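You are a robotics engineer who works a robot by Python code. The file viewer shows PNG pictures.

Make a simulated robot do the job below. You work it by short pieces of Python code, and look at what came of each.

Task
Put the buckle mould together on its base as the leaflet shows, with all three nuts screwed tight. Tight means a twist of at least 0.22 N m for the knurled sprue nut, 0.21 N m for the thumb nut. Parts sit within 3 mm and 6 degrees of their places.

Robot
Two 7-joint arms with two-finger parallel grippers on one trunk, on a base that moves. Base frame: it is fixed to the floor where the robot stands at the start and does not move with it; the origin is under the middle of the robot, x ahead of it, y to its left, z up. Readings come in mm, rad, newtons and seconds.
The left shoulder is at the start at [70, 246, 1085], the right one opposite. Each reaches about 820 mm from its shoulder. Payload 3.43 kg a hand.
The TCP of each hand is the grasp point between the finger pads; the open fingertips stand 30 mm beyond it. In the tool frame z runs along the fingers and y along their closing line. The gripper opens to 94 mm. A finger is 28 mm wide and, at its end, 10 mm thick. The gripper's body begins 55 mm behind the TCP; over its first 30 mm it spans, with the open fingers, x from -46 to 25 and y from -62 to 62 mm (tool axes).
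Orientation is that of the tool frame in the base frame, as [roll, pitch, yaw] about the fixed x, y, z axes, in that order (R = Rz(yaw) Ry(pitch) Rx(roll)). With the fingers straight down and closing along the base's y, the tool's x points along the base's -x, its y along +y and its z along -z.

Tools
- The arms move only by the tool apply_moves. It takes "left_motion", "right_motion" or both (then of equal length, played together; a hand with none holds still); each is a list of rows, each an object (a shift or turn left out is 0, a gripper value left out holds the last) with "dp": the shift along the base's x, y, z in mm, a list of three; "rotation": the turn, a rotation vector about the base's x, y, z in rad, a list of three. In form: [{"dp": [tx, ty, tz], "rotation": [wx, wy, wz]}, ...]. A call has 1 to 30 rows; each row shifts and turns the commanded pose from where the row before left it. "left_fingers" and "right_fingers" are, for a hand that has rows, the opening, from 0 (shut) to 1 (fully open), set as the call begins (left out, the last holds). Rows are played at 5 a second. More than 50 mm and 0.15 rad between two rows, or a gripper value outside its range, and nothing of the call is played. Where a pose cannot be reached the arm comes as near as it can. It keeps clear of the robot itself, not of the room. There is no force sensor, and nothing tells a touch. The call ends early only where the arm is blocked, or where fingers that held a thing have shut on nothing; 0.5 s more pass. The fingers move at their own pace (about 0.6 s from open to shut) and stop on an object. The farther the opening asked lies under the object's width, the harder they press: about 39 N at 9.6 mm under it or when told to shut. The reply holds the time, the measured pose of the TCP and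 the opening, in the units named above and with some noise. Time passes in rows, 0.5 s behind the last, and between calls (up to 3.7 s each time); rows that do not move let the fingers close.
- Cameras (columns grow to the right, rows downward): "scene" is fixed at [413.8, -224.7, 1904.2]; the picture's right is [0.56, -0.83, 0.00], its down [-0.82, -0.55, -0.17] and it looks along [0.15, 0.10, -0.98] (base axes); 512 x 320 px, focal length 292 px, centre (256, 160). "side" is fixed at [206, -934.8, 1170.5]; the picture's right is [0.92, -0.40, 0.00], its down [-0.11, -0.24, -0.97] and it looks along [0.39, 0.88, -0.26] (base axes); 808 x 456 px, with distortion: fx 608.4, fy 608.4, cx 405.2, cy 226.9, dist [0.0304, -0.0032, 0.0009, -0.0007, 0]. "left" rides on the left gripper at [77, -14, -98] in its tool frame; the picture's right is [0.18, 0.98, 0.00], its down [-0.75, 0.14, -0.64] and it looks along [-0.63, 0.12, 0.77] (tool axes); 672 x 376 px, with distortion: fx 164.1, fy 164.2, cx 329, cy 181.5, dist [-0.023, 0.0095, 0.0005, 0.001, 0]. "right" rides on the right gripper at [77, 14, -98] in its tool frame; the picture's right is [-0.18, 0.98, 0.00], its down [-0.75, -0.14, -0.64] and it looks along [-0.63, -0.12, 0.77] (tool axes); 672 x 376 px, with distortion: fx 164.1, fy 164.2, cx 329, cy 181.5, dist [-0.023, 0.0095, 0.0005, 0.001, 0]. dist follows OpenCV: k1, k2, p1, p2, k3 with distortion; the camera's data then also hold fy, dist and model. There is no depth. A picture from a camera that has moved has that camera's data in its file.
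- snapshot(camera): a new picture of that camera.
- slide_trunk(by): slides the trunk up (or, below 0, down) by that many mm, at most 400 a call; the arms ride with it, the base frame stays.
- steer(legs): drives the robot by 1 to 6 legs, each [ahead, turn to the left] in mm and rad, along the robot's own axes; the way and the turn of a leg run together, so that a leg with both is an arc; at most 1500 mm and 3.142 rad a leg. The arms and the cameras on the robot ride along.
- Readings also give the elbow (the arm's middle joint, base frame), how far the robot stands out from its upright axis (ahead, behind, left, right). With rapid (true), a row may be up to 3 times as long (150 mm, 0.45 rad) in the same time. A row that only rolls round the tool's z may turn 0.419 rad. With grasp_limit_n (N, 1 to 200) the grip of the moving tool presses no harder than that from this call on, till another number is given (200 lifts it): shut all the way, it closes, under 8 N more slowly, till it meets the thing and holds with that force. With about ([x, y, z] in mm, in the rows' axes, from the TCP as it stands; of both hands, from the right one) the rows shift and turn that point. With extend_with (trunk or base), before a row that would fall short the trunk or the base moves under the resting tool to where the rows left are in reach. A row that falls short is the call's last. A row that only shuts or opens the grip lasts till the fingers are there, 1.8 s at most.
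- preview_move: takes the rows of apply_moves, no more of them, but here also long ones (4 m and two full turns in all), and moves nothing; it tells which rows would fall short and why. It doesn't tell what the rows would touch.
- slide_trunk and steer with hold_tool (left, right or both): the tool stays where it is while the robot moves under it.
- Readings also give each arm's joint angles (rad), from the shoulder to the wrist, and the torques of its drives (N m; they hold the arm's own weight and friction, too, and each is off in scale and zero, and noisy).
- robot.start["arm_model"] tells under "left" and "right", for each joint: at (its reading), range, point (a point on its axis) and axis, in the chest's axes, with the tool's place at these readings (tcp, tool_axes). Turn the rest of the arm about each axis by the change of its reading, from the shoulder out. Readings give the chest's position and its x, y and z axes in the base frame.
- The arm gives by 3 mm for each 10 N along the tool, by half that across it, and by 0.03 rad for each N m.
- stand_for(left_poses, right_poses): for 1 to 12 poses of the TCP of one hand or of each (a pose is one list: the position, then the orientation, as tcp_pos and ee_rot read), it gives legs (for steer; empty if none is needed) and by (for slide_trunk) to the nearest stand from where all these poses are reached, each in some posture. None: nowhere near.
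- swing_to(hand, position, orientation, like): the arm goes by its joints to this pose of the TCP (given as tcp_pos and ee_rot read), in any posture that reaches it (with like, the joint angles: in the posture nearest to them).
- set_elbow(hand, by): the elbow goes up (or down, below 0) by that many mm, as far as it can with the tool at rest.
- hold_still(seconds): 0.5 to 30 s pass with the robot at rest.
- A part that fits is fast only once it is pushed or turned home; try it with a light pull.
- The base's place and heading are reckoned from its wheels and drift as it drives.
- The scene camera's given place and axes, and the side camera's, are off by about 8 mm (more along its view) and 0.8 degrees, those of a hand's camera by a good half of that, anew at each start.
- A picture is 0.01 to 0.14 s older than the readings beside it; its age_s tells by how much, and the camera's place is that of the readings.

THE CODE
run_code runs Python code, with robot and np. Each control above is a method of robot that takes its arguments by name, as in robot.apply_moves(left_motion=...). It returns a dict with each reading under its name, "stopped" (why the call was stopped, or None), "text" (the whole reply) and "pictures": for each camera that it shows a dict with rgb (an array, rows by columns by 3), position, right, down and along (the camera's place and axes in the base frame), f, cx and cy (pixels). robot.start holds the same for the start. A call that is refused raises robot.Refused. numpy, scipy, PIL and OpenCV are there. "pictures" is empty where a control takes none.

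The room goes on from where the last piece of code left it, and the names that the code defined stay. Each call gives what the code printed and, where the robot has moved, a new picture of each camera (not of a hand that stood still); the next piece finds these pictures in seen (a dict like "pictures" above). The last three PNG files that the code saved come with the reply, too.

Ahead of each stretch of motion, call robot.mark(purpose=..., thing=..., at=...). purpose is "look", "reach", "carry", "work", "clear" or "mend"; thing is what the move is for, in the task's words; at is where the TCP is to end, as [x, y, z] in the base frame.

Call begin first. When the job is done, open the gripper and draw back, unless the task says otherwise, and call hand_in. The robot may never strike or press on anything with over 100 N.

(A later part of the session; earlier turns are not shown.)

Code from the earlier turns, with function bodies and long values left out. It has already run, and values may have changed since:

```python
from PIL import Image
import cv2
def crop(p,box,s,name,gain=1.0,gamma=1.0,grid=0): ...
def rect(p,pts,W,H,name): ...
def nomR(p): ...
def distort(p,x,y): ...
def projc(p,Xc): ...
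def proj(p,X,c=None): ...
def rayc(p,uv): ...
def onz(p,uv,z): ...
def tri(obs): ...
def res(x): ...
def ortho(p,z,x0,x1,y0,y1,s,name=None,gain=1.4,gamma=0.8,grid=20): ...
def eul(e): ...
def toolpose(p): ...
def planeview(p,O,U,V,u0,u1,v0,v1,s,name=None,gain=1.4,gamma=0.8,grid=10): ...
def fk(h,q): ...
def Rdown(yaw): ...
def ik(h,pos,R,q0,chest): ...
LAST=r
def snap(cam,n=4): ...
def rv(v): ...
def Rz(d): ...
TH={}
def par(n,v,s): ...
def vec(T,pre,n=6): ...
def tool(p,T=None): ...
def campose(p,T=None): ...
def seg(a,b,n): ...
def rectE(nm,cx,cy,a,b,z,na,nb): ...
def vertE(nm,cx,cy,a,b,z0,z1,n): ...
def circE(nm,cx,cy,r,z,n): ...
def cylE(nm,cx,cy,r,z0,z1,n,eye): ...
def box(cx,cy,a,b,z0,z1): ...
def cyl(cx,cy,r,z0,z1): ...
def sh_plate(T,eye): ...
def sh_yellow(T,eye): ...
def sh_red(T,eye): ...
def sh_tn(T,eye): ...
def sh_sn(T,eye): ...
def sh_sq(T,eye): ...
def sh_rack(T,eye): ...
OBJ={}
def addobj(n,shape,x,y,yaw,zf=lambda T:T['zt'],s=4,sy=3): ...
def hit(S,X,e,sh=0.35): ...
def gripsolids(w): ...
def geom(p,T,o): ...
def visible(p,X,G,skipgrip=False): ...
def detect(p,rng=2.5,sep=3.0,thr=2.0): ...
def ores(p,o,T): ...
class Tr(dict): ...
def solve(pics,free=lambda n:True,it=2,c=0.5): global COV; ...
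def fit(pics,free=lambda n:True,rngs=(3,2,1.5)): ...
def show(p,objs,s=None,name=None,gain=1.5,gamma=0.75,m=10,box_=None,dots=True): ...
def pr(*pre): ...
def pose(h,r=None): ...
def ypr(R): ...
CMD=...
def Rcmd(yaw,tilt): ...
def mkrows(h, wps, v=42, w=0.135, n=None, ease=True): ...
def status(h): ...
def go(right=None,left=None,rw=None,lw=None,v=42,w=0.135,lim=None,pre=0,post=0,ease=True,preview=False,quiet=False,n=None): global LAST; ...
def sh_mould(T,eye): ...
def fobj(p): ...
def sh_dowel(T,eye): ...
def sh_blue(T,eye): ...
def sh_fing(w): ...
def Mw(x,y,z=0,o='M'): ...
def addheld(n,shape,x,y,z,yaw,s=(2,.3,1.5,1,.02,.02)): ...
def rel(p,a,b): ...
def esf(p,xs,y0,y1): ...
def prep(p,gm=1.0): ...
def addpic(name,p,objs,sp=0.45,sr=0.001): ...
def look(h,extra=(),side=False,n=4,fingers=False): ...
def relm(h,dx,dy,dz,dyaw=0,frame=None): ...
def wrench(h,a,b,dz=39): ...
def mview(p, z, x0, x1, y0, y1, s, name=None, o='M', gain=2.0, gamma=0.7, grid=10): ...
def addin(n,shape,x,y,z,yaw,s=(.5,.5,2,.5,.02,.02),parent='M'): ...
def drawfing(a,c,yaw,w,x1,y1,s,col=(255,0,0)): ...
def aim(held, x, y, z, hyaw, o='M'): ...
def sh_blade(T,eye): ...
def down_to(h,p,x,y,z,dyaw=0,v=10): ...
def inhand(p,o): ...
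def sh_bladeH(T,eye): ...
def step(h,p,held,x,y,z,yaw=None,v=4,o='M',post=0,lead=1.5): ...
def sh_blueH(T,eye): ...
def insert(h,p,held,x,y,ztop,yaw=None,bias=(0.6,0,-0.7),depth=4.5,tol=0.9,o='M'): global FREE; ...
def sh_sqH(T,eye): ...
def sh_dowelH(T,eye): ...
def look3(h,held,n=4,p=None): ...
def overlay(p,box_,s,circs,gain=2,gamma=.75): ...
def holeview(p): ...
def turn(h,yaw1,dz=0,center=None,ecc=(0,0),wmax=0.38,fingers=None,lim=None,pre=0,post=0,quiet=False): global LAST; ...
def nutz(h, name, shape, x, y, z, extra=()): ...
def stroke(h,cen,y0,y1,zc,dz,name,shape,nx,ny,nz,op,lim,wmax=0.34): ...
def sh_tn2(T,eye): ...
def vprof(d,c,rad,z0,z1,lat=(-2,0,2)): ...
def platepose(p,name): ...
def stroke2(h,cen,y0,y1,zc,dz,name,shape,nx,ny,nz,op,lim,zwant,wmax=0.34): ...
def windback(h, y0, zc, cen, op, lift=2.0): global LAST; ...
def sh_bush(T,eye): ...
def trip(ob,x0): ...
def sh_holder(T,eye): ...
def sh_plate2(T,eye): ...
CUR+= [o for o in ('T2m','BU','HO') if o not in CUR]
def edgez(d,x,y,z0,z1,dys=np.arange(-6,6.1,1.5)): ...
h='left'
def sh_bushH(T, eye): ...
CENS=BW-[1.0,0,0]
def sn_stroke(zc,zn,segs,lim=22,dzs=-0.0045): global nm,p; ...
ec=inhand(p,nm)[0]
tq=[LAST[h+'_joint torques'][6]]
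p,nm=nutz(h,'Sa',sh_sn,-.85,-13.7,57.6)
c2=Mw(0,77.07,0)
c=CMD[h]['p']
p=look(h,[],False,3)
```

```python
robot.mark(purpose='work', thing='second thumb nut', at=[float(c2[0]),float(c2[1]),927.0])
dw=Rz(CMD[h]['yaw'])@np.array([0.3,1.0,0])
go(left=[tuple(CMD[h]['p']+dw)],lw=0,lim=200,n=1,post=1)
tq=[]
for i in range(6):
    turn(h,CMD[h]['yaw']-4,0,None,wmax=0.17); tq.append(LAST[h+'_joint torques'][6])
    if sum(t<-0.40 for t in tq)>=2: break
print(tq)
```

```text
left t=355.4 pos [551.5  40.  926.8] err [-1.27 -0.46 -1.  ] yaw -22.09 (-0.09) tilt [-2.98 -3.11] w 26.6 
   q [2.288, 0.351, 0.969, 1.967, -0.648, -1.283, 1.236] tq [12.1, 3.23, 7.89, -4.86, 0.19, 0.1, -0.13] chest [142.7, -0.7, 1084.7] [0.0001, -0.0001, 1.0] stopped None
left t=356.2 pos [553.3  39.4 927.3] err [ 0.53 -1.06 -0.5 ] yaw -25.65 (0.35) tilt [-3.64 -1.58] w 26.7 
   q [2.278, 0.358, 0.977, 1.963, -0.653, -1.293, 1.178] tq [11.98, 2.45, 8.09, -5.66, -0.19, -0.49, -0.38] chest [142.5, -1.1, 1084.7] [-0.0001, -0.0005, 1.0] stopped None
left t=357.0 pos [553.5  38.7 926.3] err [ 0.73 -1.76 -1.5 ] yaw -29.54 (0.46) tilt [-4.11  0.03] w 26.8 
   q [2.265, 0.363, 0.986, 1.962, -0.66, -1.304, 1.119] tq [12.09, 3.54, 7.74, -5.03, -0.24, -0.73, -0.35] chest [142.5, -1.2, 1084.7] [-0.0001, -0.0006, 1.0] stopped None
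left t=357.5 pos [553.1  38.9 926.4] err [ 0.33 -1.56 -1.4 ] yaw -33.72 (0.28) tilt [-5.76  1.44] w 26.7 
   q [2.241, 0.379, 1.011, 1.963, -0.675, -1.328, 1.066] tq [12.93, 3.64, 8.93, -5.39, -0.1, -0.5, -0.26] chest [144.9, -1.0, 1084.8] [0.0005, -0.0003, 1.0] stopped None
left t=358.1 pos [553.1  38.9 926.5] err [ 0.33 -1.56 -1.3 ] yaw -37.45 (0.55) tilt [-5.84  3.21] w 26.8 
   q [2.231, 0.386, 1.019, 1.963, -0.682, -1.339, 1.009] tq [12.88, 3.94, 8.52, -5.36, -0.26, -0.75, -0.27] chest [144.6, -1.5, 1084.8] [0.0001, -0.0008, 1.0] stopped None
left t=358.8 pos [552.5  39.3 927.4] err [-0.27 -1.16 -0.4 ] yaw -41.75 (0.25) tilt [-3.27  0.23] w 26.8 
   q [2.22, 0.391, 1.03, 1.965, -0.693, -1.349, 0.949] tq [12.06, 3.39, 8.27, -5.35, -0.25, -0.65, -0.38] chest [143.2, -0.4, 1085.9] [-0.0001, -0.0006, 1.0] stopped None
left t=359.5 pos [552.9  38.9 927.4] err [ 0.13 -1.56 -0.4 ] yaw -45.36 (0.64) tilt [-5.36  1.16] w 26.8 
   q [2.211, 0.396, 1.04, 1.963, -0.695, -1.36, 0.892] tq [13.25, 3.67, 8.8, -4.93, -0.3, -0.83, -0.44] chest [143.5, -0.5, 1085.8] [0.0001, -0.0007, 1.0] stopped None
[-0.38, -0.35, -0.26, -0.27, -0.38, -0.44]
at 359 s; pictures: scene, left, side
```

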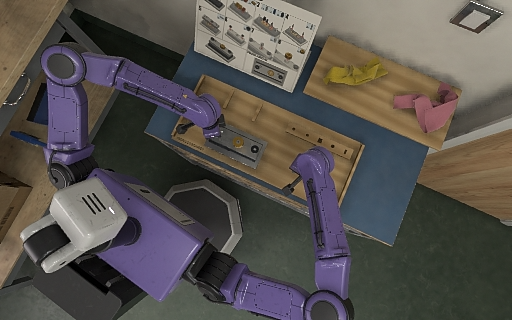

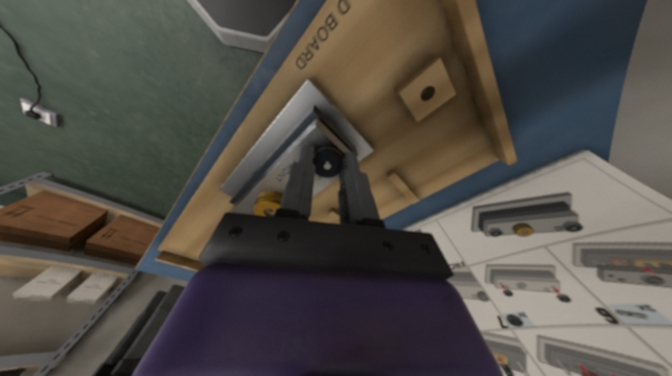

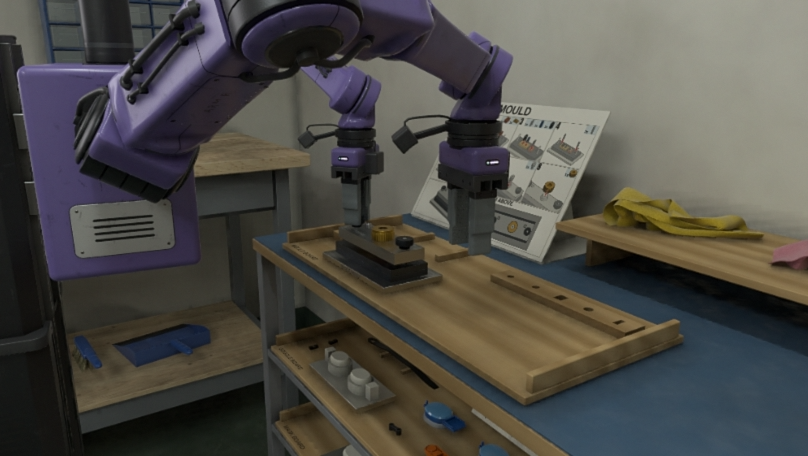

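```python
robot.mark(purpose='clear', thing='buckle mould', at=[545,190,1000])
c=CMD[h]['p']
go(left=[(c[0],c[1],955,-44),(550,80,988,-25),(545,190,1000,5)],lw=70,pre=2)
p=look(h,[],True,8); pR=look('right',[],False,6)
for n,src in (('T1f','T1m'),('T2f','T2m'),('SNf','SNm')):
    addin(n,OBJ[src]['shape'],TH[src+'.x'],TH[src+'.y'],TH[src+'.z'],0,s=(1,1,2,.01,.02,.02))
    for q in (p,p['side'],pR): q['objs']=[n if o==src else o for o in q['objs']]
platepose(p,'Pm'+p['name'])
fit([p,p['side'],pR],lambda n:n.startswith(('T1f.','T2f.','SNf.')),(2,1.5)); pr('T1f.','T2f.','SNf.')
old={k:TH['M.'+k] for k in 'xya'}; fit([p['side']],lambda n:n in('M.x','M.y','M.a'),(2,1.5)); print(old); pr('M.'); TH.update({'M.'+k:v for k,v in old.items()})
show(p,[],name='s1.png',box_=(0,0,340,220),gain=1.3,s=4.2,dots=False); show(p['side'],[],name='s2.png',box_=(290,90,620,300),gain=1.4,s=4.5,dots=False)
sc=snap('scene',4); s0=robot.start['pictures']
Image.fromarray(np.vstack([np.hstack([cv2.resize(s0['scene']['rgb'],(808,505),interpolation=cv2.INTER_CUBIC),cv2.resize(sc['rgb'],(808,505),interpolation=cv2.INTER_CUBIC)]),np.hstack([s0['side']['rgb'],p['side']['rgb']])])).save('s3.png')
```

```text
left t=362.3 pos [545.6 188.6 999.5] err [ 0.6 -1.4 -0.5] yaw 5.02 (0.02) tilt [0.24 4.04] w 70.1 
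   q [2.662, 0.787, 0.716, 2.143, -0.497, -1.524, 1.466] tq [9.69, -2.36, 8.2, -5.64, 0.38, -0.02, -0.05] chest [143.7, -0.1, 1085.6] [0.0003, -0.0003, 1.0] stopped None
L155 tool [545.39 189.19 999.7 ] yaw 4.96 [-1.53  2.85] vs cmd [ 0.39 -0.81 -0.3 ] dev [ 0.25  0.34 -0.6  -1.24 -1.75 -0.29]
R156 tool [ 590.49 -289.42  968.54] yaw -0.58 [1.18 0.48] vs cmd [ 0.49  0.58 -6.46] dev [0.11 0.59 0.48 0.63 0.05 0.85]
PmL155.x=-0.63; PmL155.y=-0.09; PmL155.z=39.61; PmL155.a=0.11; PmL155.r=3.46; PmL155.p=-5.11
  top z at right stud, boss, left stud [np.float64(57.24), np.float64(57.46), np.float64(57.77)]
T1f.x=-0.10; T1f.y=-76.89; T1f.z=57.77; T1f.a=-0.00; T1f.r=-4.78; T1f.p=-3.17; T2f.x=0.17; T2f.y=76.82; T2f.z=57.44; T2f.a=0.00; T2f.r=8.21; T2f.p=4.96; SNf.x=-0.67; SNf.y=-13.88; SNf.z=57.45; SNf.a=0.00; SNf.r=0.55; SNf.p=-7.55
{'x': np.float64(565.0075426565475), 'y': np.float64(-35.722112846365306), 'a': np.float64(9.519751975229479)}
M.x=564.92; M.y=-35.34; M.a=9.39
at 362 s; pictures: scene, left, side, s1.png, s2.png, s3.png
```

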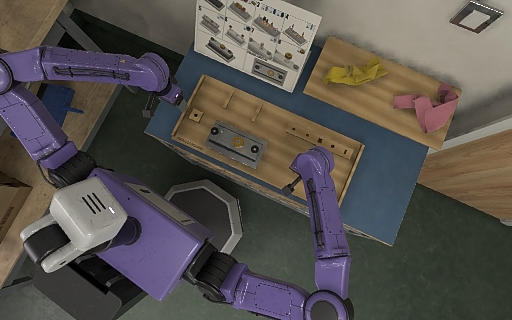

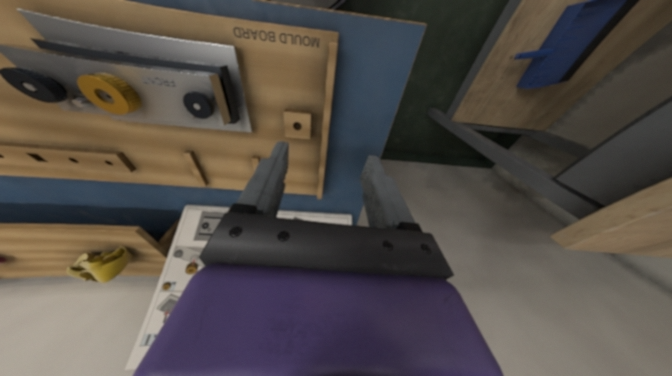

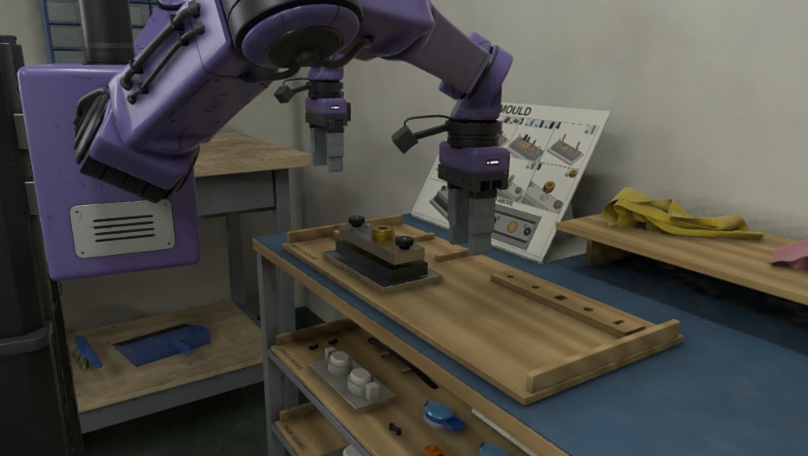

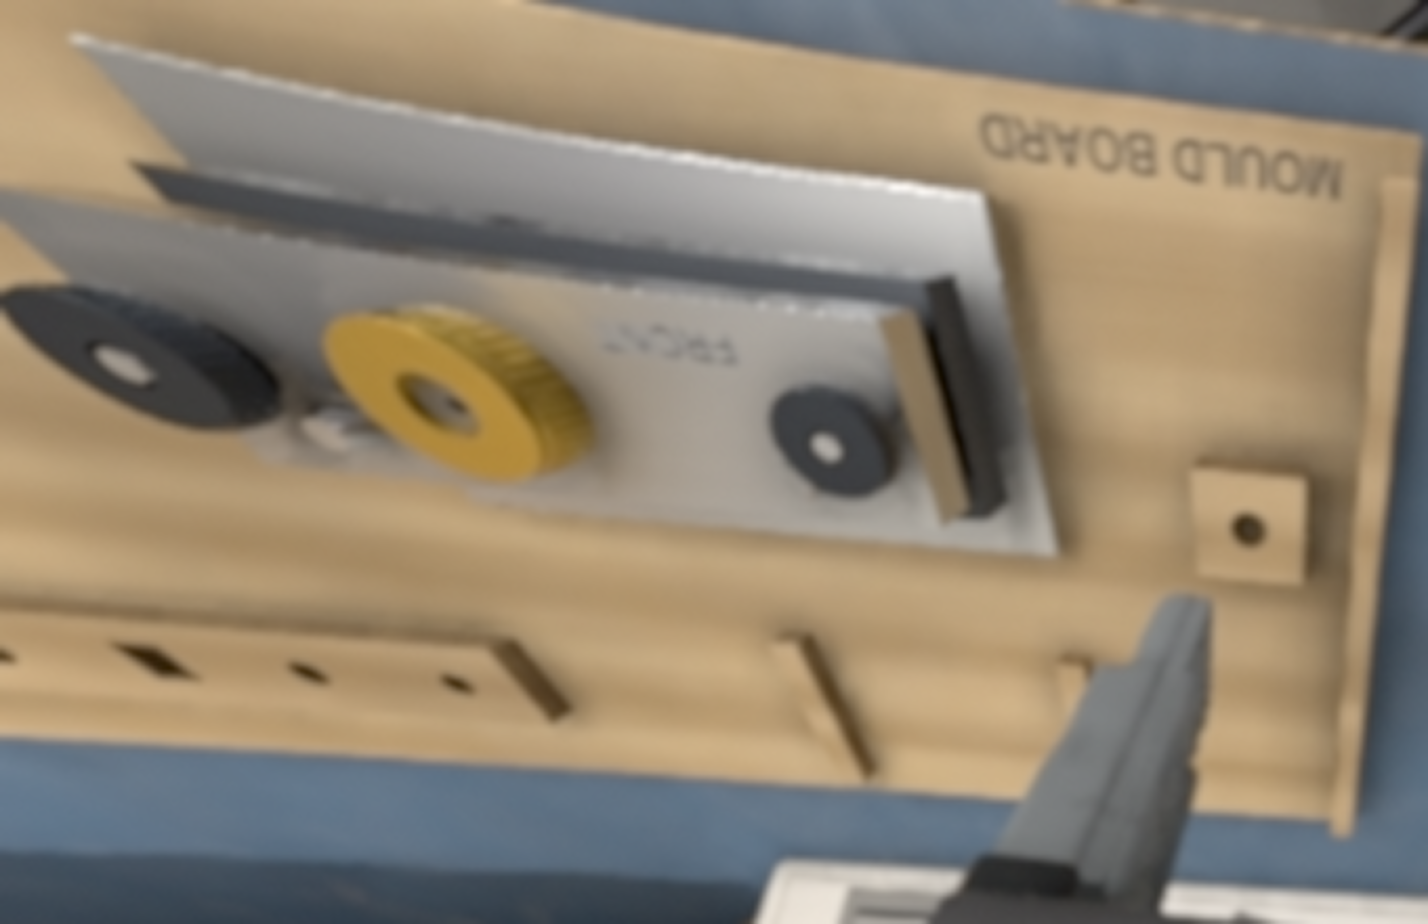

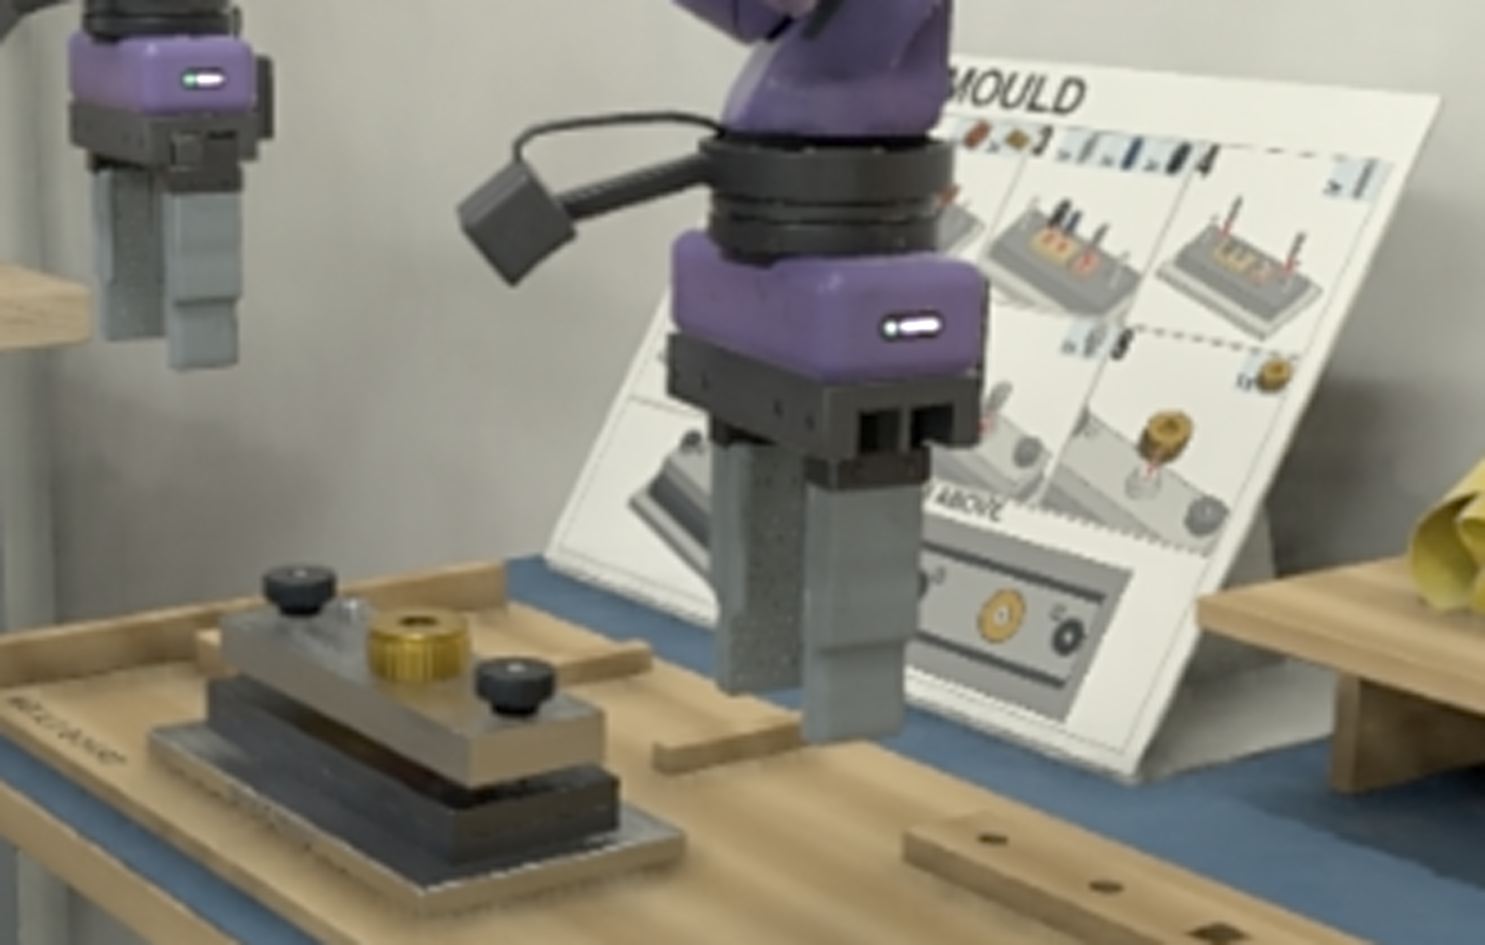

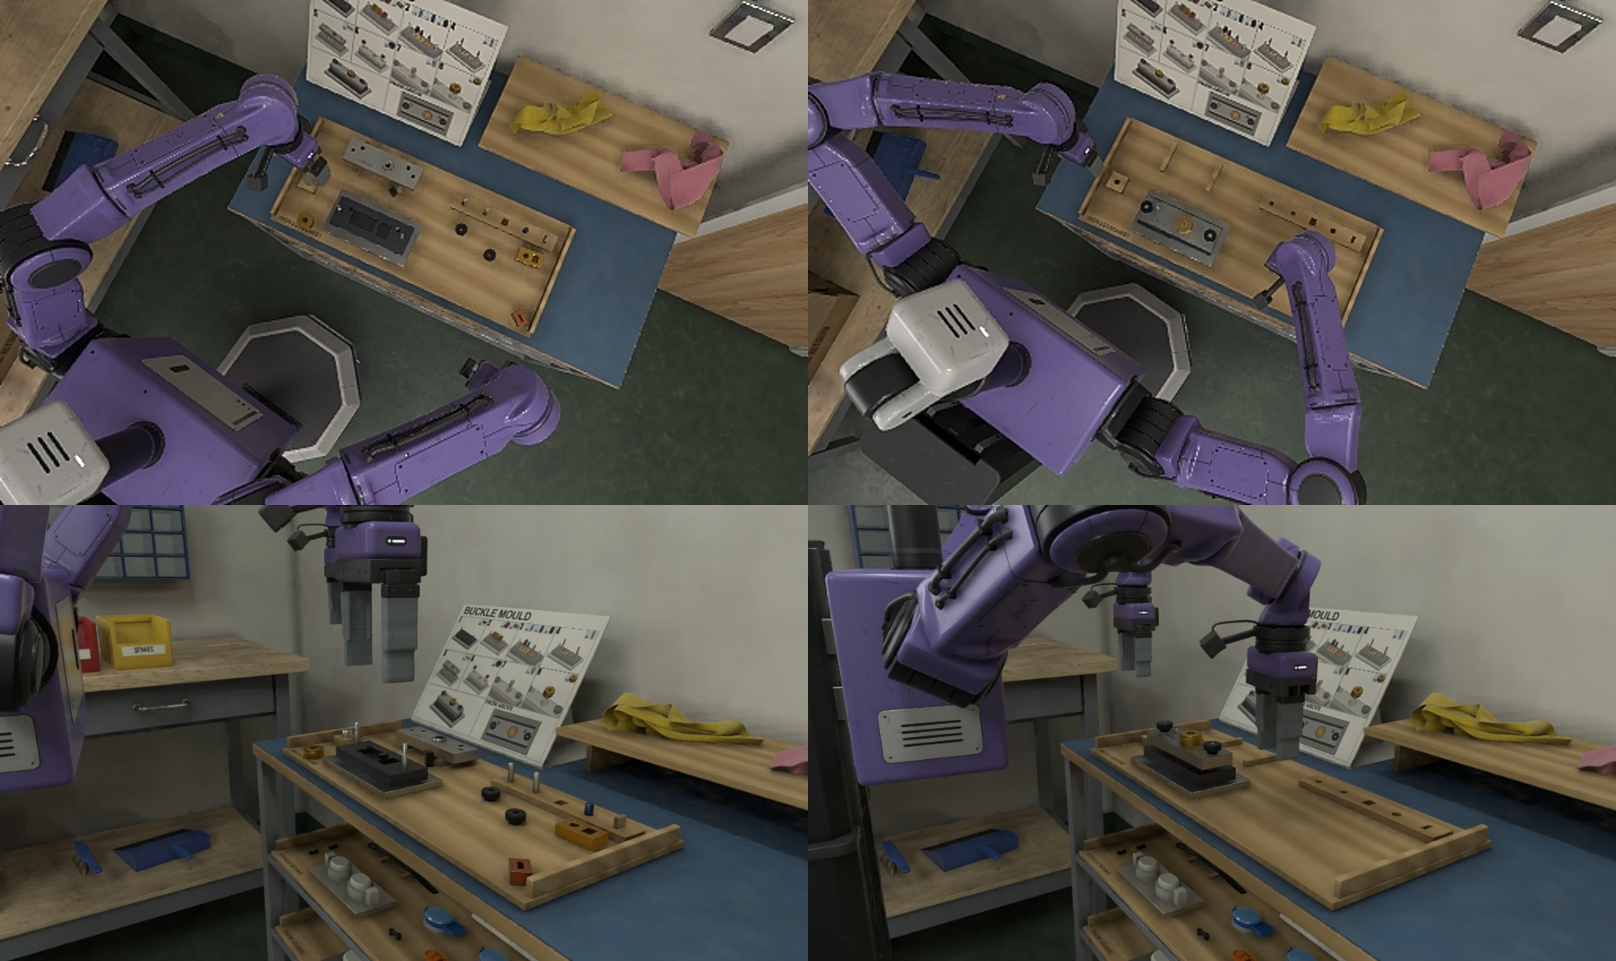

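Request:
hand_in()

```text
Handed in.
```

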